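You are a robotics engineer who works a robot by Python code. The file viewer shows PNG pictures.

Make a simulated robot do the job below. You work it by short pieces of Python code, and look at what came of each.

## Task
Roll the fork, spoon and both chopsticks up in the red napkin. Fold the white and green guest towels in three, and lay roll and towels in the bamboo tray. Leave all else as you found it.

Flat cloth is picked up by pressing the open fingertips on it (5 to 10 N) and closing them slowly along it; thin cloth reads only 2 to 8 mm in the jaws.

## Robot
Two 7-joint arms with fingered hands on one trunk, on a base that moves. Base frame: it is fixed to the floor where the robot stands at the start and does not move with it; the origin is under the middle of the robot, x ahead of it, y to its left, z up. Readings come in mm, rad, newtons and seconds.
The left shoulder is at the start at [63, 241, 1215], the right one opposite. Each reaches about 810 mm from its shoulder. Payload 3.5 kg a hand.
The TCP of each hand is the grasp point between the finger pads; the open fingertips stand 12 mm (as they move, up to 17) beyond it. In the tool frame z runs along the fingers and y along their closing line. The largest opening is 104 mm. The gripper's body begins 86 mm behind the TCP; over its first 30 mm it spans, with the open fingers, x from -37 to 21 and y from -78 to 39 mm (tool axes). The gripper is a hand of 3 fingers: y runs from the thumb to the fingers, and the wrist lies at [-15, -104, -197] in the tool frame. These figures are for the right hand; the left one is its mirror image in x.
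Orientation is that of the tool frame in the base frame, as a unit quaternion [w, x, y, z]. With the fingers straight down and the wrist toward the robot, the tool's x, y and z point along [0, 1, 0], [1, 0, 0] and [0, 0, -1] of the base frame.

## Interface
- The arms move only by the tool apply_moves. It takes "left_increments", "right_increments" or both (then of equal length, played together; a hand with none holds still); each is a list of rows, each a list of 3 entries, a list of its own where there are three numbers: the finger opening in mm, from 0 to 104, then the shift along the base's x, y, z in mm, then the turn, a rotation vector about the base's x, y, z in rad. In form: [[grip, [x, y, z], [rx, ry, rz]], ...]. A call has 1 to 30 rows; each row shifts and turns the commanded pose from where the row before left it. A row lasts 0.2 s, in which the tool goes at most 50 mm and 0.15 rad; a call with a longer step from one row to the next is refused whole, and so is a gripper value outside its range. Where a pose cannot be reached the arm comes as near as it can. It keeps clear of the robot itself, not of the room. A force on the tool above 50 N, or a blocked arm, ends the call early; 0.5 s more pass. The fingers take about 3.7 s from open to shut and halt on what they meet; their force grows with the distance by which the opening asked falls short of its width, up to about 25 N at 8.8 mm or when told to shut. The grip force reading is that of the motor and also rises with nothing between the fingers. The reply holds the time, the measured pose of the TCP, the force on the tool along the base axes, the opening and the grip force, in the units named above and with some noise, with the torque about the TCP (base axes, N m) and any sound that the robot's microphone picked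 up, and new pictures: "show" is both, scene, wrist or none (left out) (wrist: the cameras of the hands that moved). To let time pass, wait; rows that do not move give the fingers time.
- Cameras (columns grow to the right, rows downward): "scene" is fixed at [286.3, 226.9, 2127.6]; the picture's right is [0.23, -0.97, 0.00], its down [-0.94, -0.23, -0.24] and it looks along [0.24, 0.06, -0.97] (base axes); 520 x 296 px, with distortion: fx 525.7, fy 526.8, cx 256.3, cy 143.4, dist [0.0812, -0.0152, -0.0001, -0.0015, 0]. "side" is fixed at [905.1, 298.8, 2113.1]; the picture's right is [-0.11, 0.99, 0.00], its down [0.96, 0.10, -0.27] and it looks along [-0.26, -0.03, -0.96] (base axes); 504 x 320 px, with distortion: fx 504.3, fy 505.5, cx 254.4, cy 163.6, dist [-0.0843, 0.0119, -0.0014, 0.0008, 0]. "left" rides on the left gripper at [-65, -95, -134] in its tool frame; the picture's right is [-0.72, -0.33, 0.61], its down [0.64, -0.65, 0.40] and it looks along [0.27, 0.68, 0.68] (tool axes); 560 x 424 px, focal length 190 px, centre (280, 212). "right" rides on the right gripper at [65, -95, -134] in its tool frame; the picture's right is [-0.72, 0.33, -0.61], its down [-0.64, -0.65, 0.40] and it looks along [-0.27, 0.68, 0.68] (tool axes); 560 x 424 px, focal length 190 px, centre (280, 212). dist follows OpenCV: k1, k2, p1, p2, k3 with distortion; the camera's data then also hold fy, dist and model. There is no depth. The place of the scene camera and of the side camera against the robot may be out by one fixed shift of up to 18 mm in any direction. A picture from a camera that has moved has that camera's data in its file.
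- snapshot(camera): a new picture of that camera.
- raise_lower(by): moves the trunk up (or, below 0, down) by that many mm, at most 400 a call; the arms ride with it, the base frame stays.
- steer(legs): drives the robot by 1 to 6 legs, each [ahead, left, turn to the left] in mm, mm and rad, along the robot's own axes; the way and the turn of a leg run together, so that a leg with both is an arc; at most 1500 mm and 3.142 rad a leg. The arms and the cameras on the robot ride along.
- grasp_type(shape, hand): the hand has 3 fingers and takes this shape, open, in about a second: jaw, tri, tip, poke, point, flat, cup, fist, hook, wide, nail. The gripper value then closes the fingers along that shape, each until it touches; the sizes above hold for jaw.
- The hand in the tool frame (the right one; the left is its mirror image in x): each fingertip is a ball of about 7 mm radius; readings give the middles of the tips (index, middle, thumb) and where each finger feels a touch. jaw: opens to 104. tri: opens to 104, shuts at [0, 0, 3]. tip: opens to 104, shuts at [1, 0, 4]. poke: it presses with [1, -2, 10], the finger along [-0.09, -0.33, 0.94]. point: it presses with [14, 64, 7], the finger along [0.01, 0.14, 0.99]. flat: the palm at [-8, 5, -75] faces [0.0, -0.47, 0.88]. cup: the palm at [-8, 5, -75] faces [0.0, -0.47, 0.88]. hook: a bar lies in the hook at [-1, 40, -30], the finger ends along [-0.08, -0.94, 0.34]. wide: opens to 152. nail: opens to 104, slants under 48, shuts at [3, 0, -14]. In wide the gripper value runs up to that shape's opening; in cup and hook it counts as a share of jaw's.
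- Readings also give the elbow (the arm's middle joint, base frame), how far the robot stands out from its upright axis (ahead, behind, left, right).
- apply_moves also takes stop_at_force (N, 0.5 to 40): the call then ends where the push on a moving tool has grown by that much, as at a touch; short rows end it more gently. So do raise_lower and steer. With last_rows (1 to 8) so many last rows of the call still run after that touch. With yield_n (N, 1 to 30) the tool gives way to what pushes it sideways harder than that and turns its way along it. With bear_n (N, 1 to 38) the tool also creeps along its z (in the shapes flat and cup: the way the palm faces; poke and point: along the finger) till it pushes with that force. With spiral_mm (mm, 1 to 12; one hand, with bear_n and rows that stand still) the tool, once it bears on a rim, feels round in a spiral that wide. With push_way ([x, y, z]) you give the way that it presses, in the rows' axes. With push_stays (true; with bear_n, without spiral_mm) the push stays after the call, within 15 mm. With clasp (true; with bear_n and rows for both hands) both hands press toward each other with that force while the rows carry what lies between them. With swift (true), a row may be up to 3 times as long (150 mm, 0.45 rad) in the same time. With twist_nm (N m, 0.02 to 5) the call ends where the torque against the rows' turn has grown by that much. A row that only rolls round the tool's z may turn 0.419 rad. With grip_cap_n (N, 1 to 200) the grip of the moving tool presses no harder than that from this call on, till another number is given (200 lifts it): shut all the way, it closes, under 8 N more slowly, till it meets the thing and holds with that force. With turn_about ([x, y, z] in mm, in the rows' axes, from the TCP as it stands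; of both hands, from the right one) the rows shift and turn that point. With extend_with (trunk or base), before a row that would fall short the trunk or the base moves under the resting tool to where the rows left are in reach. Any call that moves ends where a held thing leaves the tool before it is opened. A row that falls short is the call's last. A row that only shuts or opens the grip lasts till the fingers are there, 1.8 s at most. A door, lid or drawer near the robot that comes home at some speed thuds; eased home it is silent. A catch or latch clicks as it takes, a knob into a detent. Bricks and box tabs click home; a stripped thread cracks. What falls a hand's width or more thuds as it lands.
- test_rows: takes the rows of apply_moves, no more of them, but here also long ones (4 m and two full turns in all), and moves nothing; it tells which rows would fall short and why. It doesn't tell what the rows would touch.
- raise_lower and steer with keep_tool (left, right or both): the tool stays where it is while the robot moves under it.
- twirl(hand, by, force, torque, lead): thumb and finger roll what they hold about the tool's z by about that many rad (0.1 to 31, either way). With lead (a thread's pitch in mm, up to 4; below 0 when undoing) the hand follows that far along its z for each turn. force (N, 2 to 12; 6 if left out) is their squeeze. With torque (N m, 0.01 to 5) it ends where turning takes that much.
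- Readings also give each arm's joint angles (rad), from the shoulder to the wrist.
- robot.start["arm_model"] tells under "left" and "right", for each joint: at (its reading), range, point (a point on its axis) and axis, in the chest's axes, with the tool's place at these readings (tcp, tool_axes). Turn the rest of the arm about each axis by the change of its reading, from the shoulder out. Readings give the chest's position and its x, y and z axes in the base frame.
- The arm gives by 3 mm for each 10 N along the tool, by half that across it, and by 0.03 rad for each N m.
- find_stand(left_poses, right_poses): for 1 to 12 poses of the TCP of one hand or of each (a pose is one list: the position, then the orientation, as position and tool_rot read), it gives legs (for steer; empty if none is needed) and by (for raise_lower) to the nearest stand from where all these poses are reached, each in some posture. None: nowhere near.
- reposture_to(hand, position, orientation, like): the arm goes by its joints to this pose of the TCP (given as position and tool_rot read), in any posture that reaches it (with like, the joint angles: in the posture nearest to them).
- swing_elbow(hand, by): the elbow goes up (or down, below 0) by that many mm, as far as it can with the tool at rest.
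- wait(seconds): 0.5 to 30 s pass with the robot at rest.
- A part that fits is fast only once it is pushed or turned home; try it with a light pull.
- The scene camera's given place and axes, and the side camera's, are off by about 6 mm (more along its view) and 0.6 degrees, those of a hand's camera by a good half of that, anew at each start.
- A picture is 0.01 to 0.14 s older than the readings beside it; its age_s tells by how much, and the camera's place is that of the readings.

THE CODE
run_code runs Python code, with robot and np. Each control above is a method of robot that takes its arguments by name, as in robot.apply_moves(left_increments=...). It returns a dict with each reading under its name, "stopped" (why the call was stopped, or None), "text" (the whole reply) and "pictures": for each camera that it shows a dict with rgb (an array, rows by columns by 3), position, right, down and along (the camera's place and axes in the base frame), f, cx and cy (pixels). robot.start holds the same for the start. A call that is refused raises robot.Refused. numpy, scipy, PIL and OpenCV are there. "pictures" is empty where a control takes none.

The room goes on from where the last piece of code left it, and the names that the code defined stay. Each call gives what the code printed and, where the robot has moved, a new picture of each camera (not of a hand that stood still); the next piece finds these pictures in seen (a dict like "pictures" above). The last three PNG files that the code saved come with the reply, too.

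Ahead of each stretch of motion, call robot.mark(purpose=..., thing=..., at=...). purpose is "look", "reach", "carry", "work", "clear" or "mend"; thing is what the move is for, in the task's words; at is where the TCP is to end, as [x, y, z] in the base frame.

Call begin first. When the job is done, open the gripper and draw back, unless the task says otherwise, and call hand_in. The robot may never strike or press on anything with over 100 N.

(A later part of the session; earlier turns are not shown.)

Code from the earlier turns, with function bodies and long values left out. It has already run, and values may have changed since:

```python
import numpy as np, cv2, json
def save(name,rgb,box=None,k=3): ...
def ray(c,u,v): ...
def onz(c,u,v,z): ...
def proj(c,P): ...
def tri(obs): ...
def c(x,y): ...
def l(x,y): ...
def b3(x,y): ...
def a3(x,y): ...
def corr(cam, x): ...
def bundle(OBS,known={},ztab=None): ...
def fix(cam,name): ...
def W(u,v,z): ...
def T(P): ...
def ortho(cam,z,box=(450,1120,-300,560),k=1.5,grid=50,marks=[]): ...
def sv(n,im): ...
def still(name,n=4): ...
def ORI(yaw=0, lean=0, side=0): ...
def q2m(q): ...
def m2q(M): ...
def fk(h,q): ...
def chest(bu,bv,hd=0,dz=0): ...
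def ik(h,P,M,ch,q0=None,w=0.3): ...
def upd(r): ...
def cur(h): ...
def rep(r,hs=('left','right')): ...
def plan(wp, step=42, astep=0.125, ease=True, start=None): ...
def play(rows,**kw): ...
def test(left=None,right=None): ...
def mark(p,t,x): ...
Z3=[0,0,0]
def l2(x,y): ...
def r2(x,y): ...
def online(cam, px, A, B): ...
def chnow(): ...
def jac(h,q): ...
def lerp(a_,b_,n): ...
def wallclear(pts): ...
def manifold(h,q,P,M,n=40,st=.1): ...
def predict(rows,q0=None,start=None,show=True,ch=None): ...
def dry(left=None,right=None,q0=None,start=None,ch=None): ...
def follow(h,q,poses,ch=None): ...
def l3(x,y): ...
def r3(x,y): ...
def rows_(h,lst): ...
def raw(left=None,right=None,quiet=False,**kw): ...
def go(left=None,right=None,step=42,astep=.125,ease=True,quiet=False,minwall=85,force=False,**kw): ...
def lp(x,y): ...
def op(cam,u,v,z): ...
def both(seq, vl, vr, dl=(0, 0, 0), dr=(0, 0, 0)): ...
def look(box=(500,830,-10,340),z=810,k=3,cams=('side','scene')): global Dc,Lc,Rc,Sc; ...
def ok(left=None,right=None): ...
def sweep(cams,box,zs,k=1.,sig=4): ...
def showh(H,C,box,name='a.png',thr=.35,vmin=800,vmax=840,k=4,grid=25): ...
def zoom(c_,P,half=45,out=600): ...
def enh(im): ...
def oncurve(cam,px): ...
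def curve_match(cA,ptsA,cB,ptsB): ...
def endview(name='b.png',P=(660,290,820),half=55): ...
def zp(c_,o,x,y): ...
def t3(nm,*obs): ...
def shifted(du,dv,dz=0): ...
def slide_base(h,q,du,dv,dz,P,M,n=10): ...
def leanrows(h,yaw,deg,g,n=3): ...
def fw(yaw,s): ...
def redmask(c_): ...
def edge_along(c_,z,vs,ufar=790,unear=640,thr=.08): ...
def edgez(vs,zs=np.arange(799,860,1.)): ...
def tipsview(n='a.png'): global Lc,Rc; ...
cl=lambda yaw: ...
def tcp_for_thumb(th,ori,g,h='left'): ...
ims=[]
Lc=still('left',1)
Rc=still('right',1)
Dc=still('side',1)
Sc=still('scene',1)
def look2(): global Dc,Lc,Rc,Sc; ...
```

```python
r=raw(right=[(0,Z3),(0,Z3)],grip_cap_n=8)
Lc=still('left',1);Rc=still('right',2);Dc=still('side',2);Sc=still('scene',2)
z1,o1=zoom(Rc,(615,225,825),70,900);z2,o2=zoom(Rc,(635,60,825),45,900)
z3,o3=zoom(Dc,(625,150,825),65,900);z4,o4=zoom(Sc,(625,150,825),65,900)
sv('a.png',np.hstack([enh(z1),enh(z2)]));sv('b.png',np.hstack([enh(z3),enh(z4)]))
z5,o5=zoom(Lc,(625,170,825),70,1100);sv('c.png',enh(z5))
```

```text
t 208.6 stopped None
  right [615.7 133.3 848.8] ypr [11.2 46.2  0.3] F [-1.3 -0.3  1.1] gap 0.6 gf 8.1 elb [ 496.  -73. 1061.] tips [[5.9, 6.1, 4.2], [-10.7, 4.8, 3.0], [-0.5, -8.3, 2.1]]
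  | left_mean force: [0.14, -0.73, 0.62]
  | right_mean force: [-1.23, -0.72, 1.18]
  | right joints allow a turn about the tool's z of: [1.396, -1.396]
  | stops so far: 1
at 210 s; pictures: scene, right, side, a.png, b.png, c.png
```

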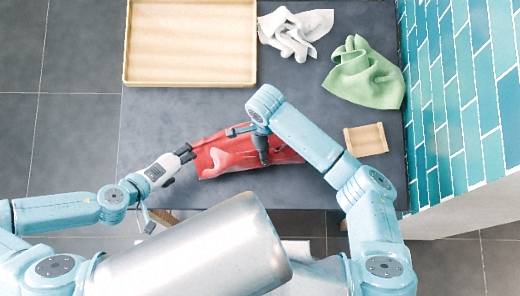

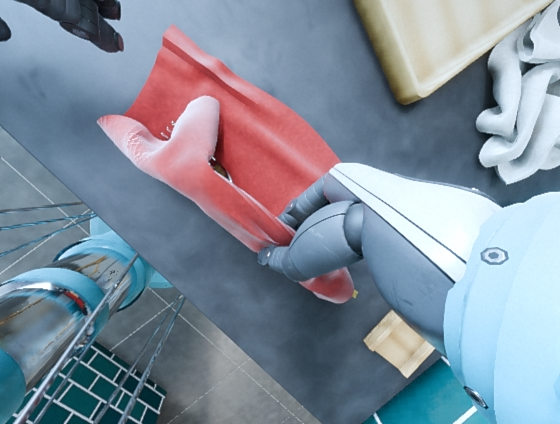

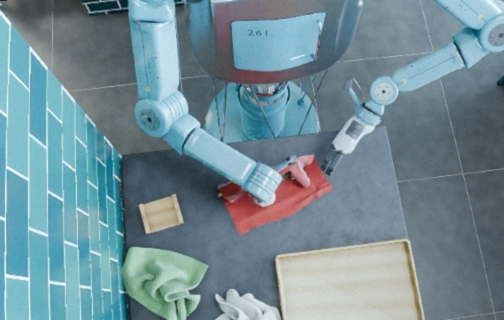

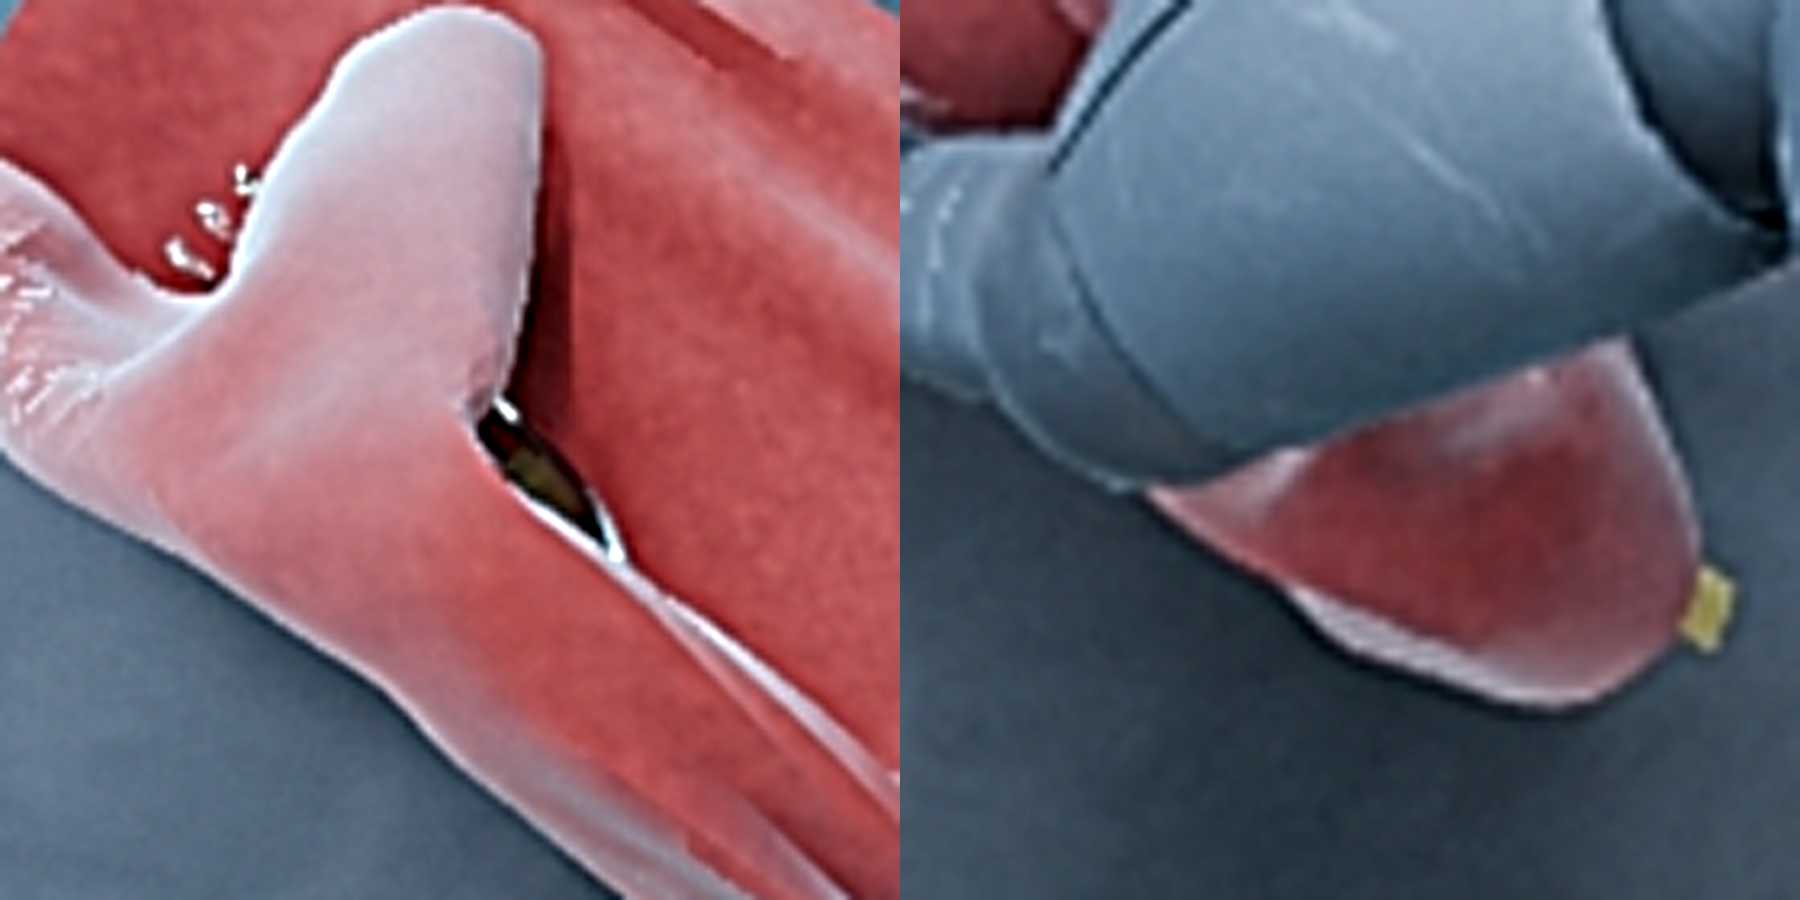

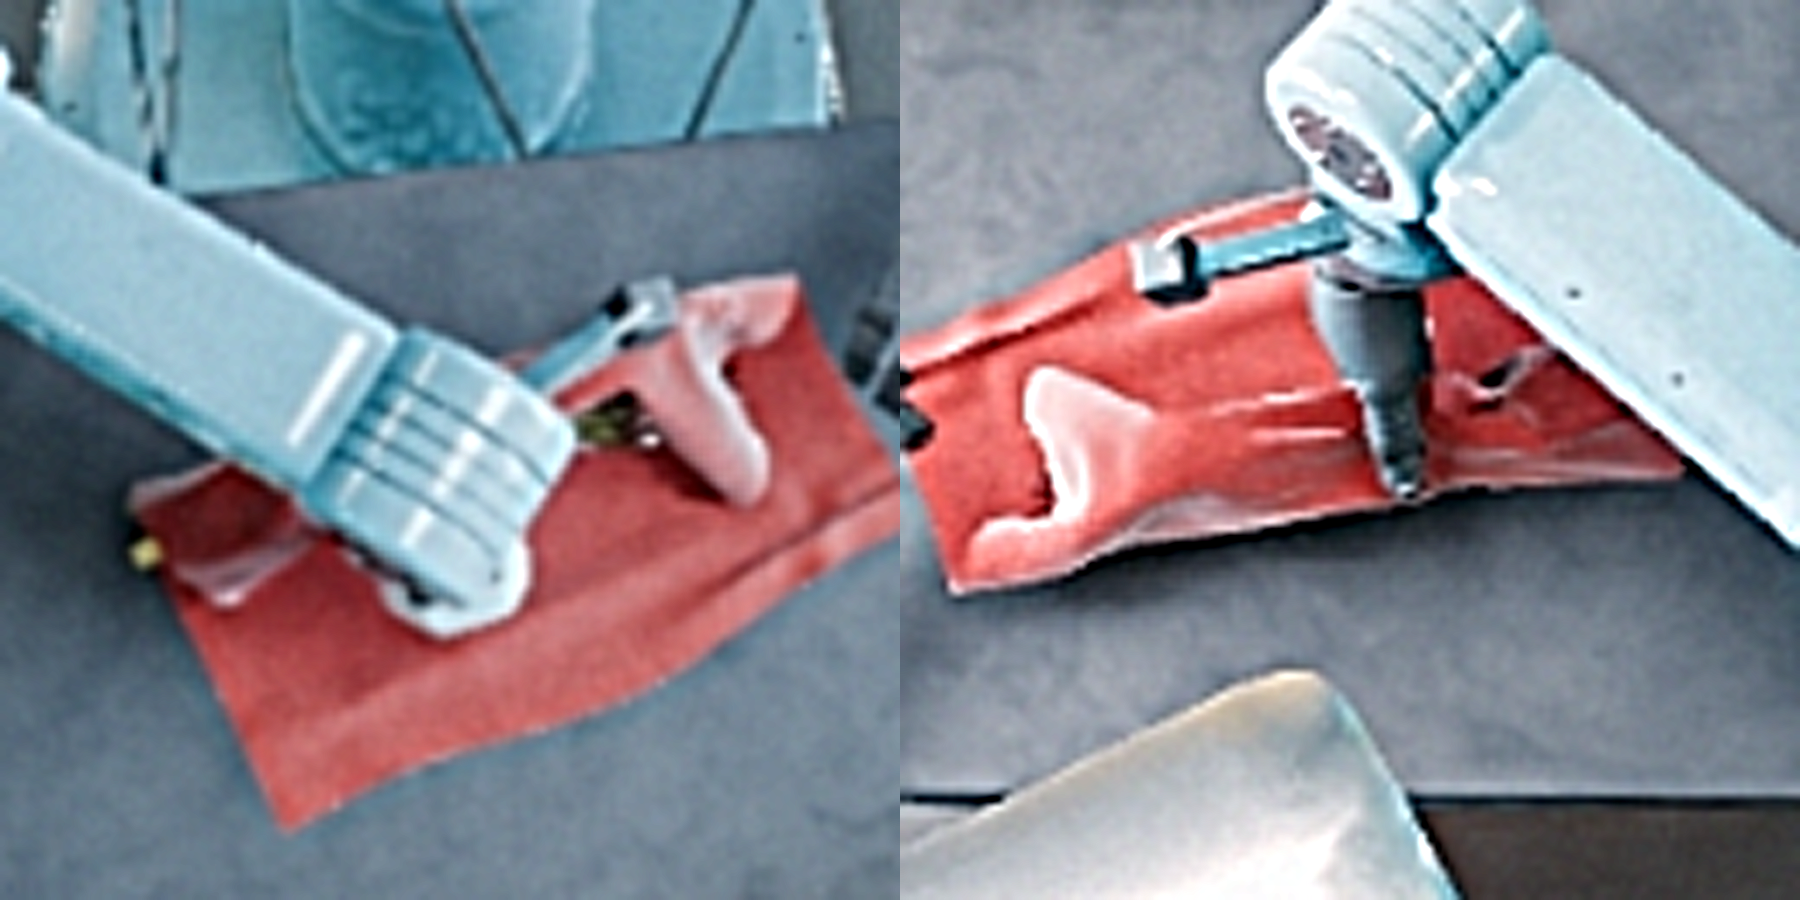

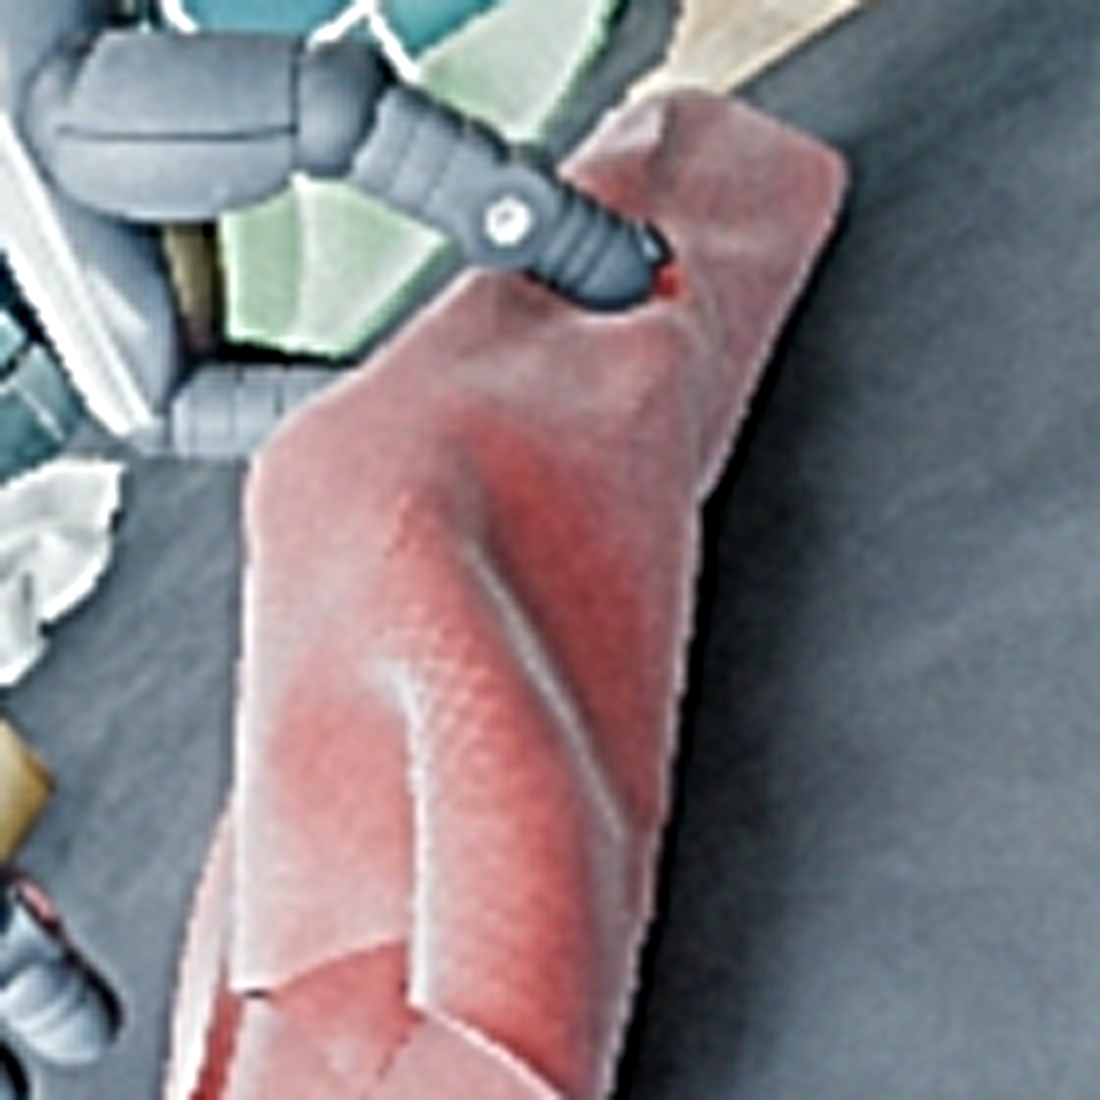

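```python
t3('peak',zp(Rc,o1,470,410),zp(Sc,o4,250,412),zp(Dc,o3,632,395))
t3('flap tip L',zp(Rc,o1,470,10),zp(Sc,o4,140,370),zp(Dc,o3,748,502))
t3('chop tips',zp(Rc,o2,820,612),zp(Dc,o3,135,552))
t3('fork neck',zp(Rc,o1,550,490),zp(Dc,o3,600,432))
t3('notch',zp(Rc,o1,215,290),zp(Sc,o4,150,515),zp(Dc,o3,715,355))
print('tines',T(onz(*zp(Rc,o1,210,215),810)))
t3('rear left',zp(Sc,o4,50,590),zp(Dc,o3,797,277))
t3('rear right',zp(Sc,o4,780,472),zp(Dc,o3,128,497))
for z in (810,830,850): print(z,T(onz(*zp(Sc,o4,595,378),z)).round(),T(onz(*zp(Dc,o3,228,600),z)).round())
```

```text
peak [625.2 219.3 881.6] [0.1, 2.9, 3.0]
flap tip L [654.9 265.  822.8] [3.2, 1.5, 4.3]
chop tips [654.7  28.  842.8] [1.5, 1.5]
fork neck [621.3 211.7 815.2] [2.5, 2.5]
notch [600.9 258.8 823.5] [3.1, 2.5, 3.6]
tines [607.78 270.35 810.  ]
rear left [571.9 294.3 827.5] [2.0, 2.0]
rear right [622.3  27.2 802.4] [2.0, 2.0]
810 [656.  98. 810.] [669.  60. 810.]
830 [651.  99. 830.] [673.  60. 830.]
850 [646. 100. 850.] [677.  60. 850.]
at 210 s; pictures: none, as the robot has not moved
```

```python
mark('mend','red napkin',(648,136,821))
r=go(right=[((633,134,845),(10,32,0),0),((646,135.5,832),(9,26,0),0),((649,136,821),(9,24,0),0)],step=9,astep=.09)
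look2()
```

```text
pred right wall 136 err 0.1 minelbz 1046 minwrz 1044 lim j5 0.25 elb [ 466. -104. 1046.] q [ 0.58  0.29 -1.02  1.61  0.42 -1.49  0.82]
t 212.0 stopped None
  right [649.1 135.8 821.4] ypr [ 8.7 24.1 -0.2] F [-1.1  0.3  1.2] gap 0.4 gf 7.7 elb [ 469. -105. 1048.] tips [[5.9, 6.1, 4.2], [-11.3, 3.5, 3.2], [0.0, -6.4, 2.1]]
  | right joints allow a turn about the tool's z of: [1.571, -1.745]
  | stops so far: 1
at 212 s; pictures: scene, right, side, a.png, b.png
```

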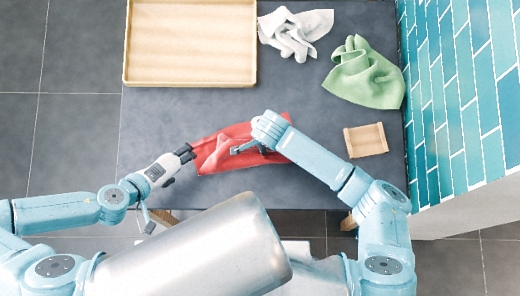

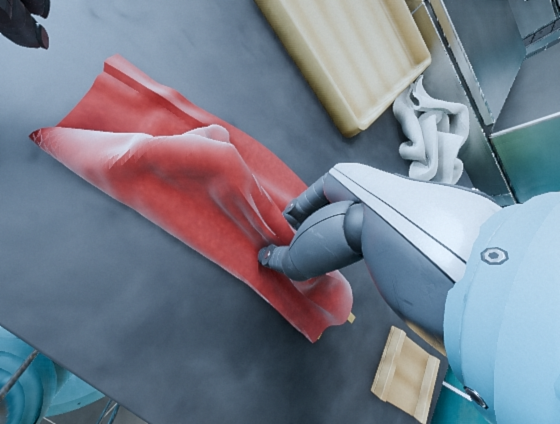

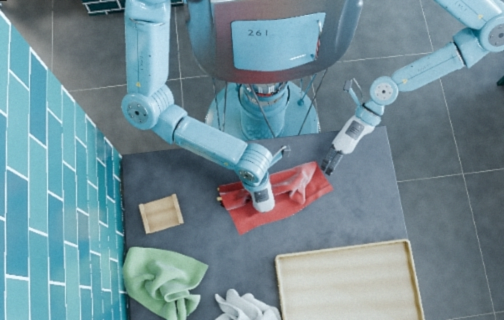

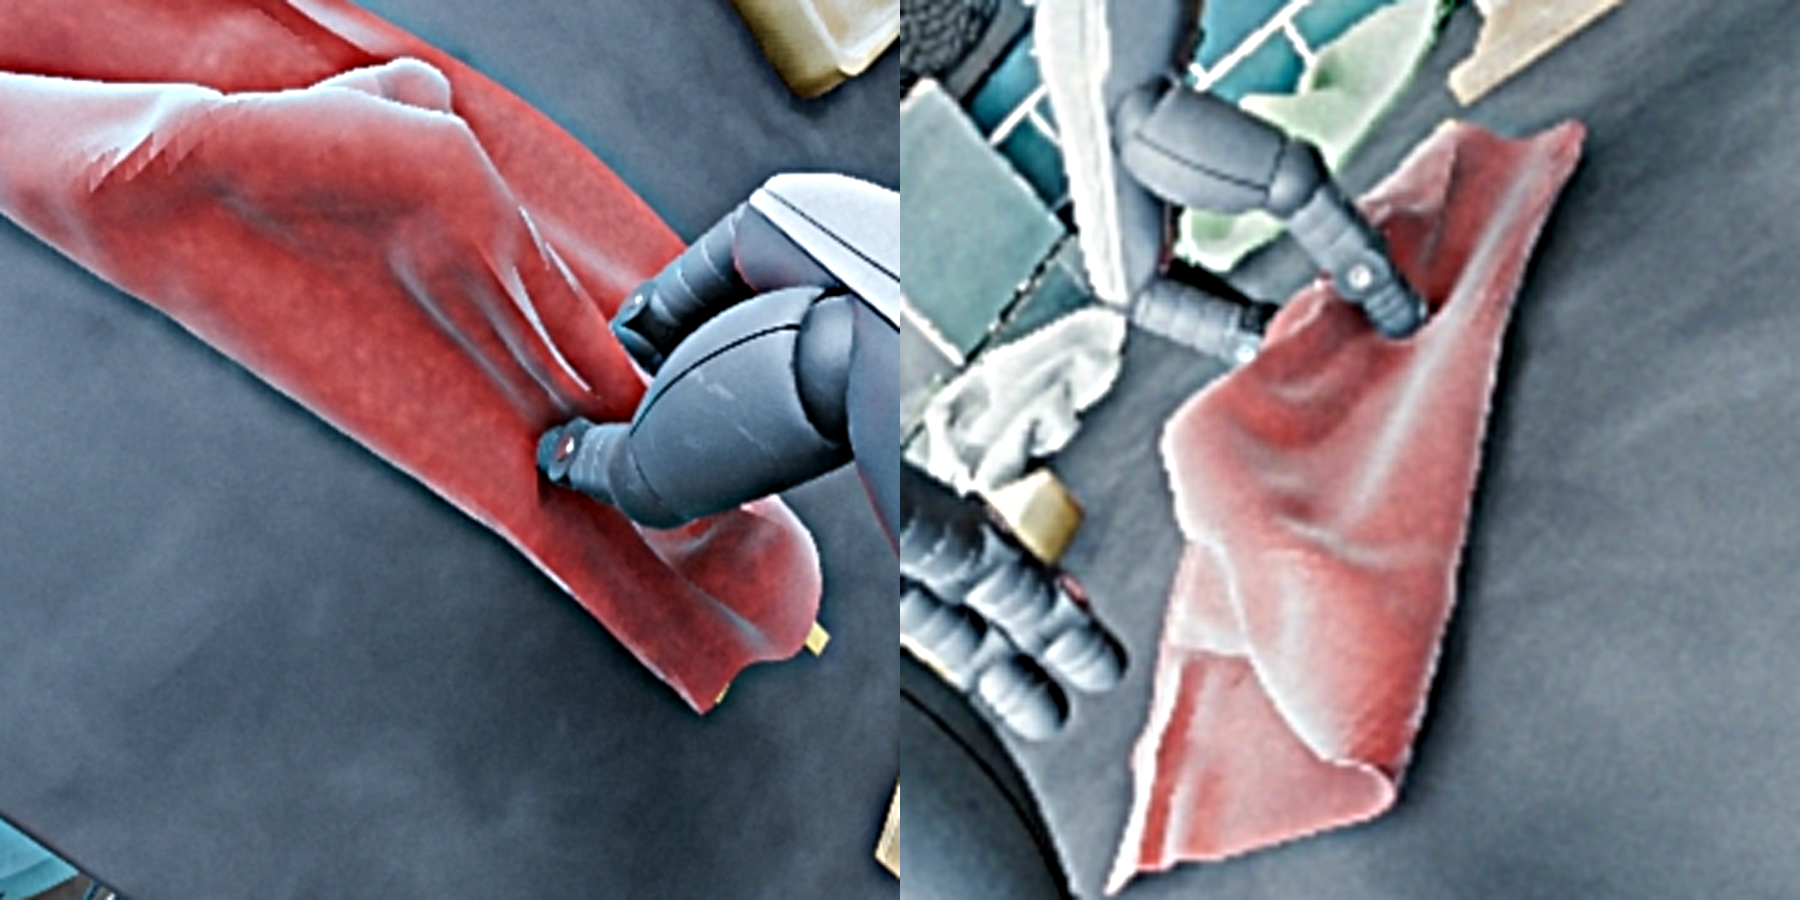

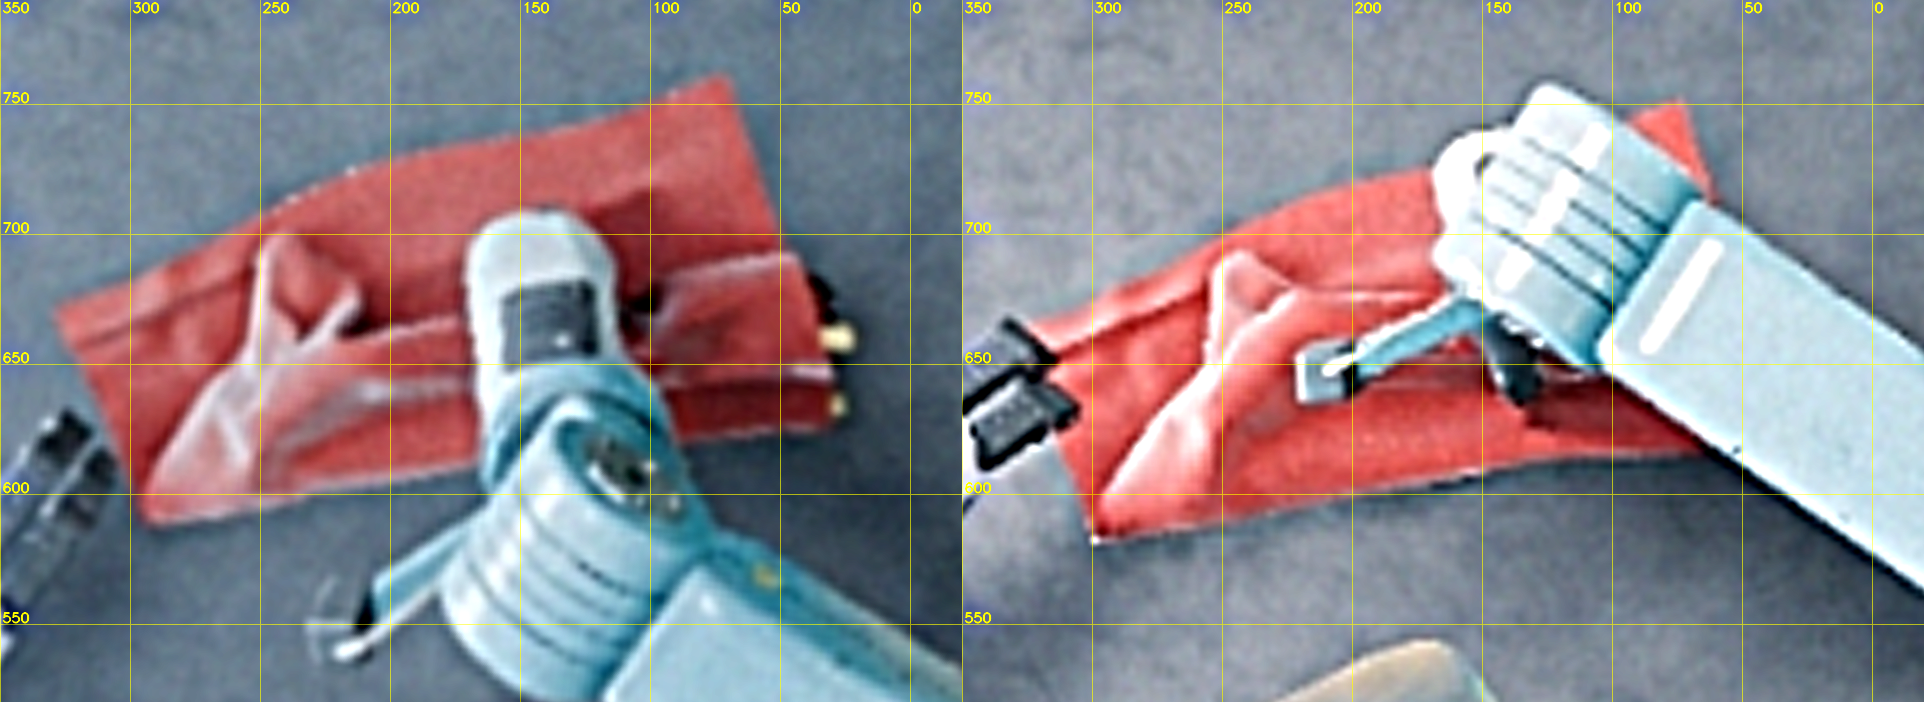

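```python
mark('work','red napkin',(618,131,818))
r=go(right=[((635,133.5,819),(10,16,0),0),((618,130.5,818),(12,8,0),0)],step=8,astep=.08,stop_at_force=6)
look2()
```

```text
pred right wall 115 err 0.2 minelbz 1036 minwrz 1028 lim j5 0.53 elb [ 418. -149. 1036.] q [ 0.42  0.45 -1.13  1.9   0.1  -1.34  0.97]
t 214.1 stopped None
  right [618.7 131.2 818.4] ypr [12.   7.7 -0. ] F [ 0.3 -0.2  0.8] gap 0.4 gf 8.1 elb [ 417. -148. 1035.] tips [[5.9, 6.1, 4.2], [-11.3, 3.5, 3.2], [0.0, -6.4, 2.1]]
  | right joints allow a turn about the tool's z of: [1.222, -3.84]
  | stops so far: 1
at 214 s; pictures: scene, right, side, a.png, b.png
```

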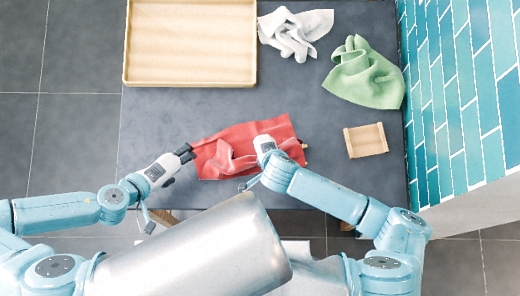

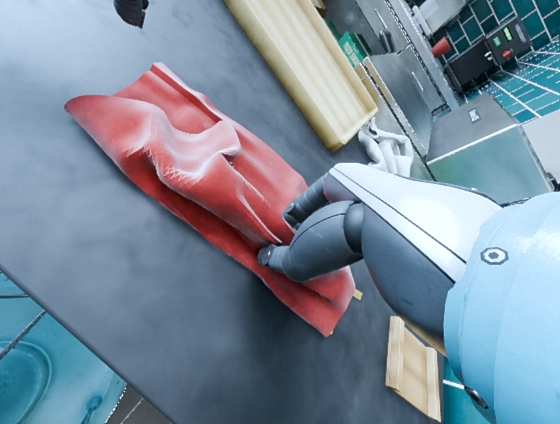

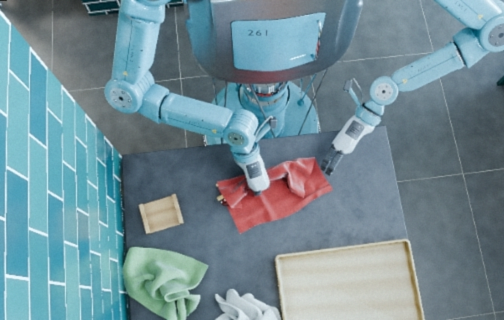

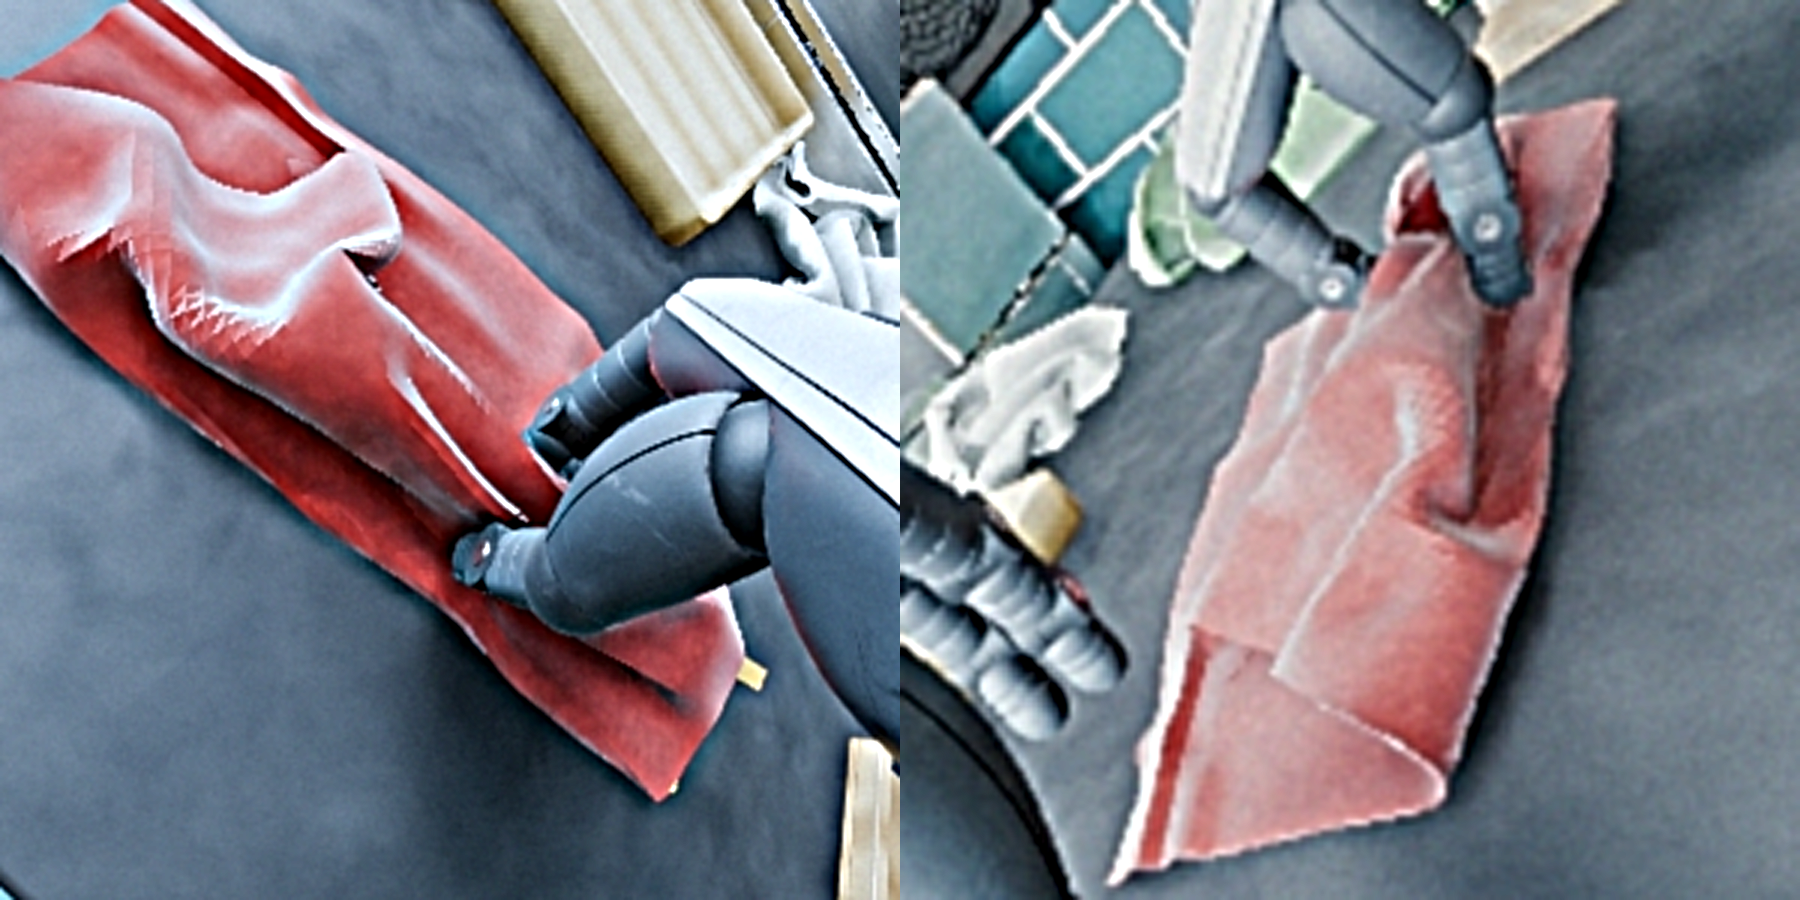

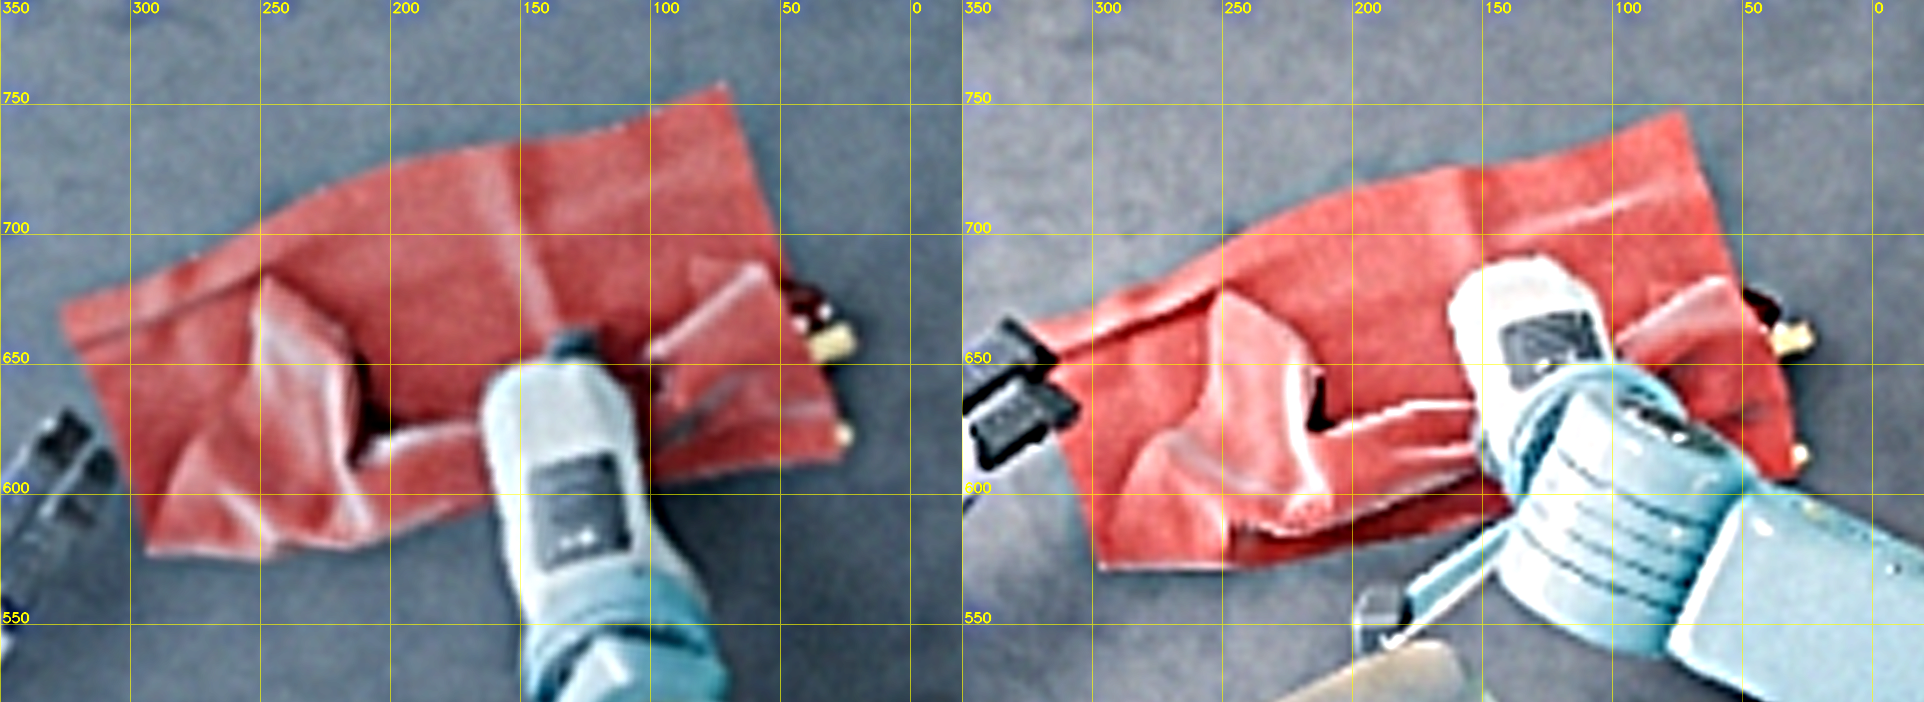

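```python
mark('clear','red napkin',(640,80,875))
r=go(right=[((619,131,819),(12,6,0),14),((619,131,820),(12,4,0),30),((619,131,823),(12,2,0),44),((622,128,850),(12,0,0),50),((645,60,880),(20,0,0),50)],step=16,astep=.1)
Lc=still('left',2);Rc=still('right',2);Dc=still('side',3);Sc=still('scene',3)
sv('a.png',np.hstack([enh(zoom(Rc,(620,160,815),150,900)[0]),enh(zoom(Lc,(620,210,815),80,900)[0])]))
sv('b.png',np.hstack([enh(ortho(c_,812,(520,790,-20,350),2.6,50)) for c_ in (Dc,Sc)]))
sv('c.png',enh(ortho(Rc,812,(540,790,0,340),4.5,25)))
```

```text
pred right wall 72 err 0.3 minelbz 1034 minwrz 1025 lim j3 0.38 elb [ 411. -231. 1085.] q [ 0.46  0.77 -1.04  2.13  0.25 -1.16  0.85]
Traceback (most recent call last):
  File "code125", line 2, in <module>
    r=go(right=[((619,131,819),(12,6,0),14),((619,131,820),(12,4,0),30),((619,131,823),(12,2,0),44),((622,128,850),(12,0,0),50),((645,60,880),(20,0,0),50)],step=16,astep=.1)
  File "code24", line 7, in go
    if 'right' in pr and pr['right']['wall']<minwall: raise Exception('right arm too near the wall')
                                                      ^^^^^^^^^^^^^^^^^^^^^^^^^^^^^^^^^^^^^^^^^^^^^^
Exception: right arm too near the wall
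at 214 s; pictures: none, as the robot has not moved
```

```python
mark('clear','red napkin',(635,105,878))
r=go(right=[((619,131,819),(12,6,0),14),((619,131,820),(12,4,0),30),((619,131,823),(12,2,0),44),((622,128,850),(10,2,0),50),((635,105,878),(4,8,-4),50)],step=16,astep=.1)
def look3():
    global Lc,Rc,Dc,Sc
    Lc=still('left',2);Rc=still('right',2);Dc=still('side',3);Sc=still('scene',3)
    sv('a.png',np.hstack([enh(zoom(Rc,(620,160,815),150,900)[0]),enh(zoom(Lc,(620,210,815),80,900)[0])]))
    sv('b.png',np.hstack([enh(ortho(c_,812,(520,790,-20,350),2.6,50)) for c_ in (Dc,Sc)]))
    sv('c.png',enh(ortho(Rc,812,(540,790,0,340),4.5,25)))
look3()
```

```text
pred right wall 107 err 0.1 minelbz 1033 minwrz 1025 lim j5 0.39 elb [ 434. -147. 1042.] q [ 0.47  0.45 -1.04  2.04  0.12 -1.62  0.99]
t 216.2 stopped None
  right [635.  104.8 877.8] ypr [ 4.2  8.2 -3.9] F [-0.5  0.5  0.6] gap 49.2 gf 0.0 elb [ 434. -149. 1043.] tips [[5.8, 32.4, 4.5], [-10.6, 31.9, 3.6], [-0.1, -32.8, 3.1]]
  | right joints allow a turn about the tool's z of: [0.873, -4.014]
  | stops so far: 1
at 217 s; pictures: scene, right, side, a.png, b.png, c.png
```

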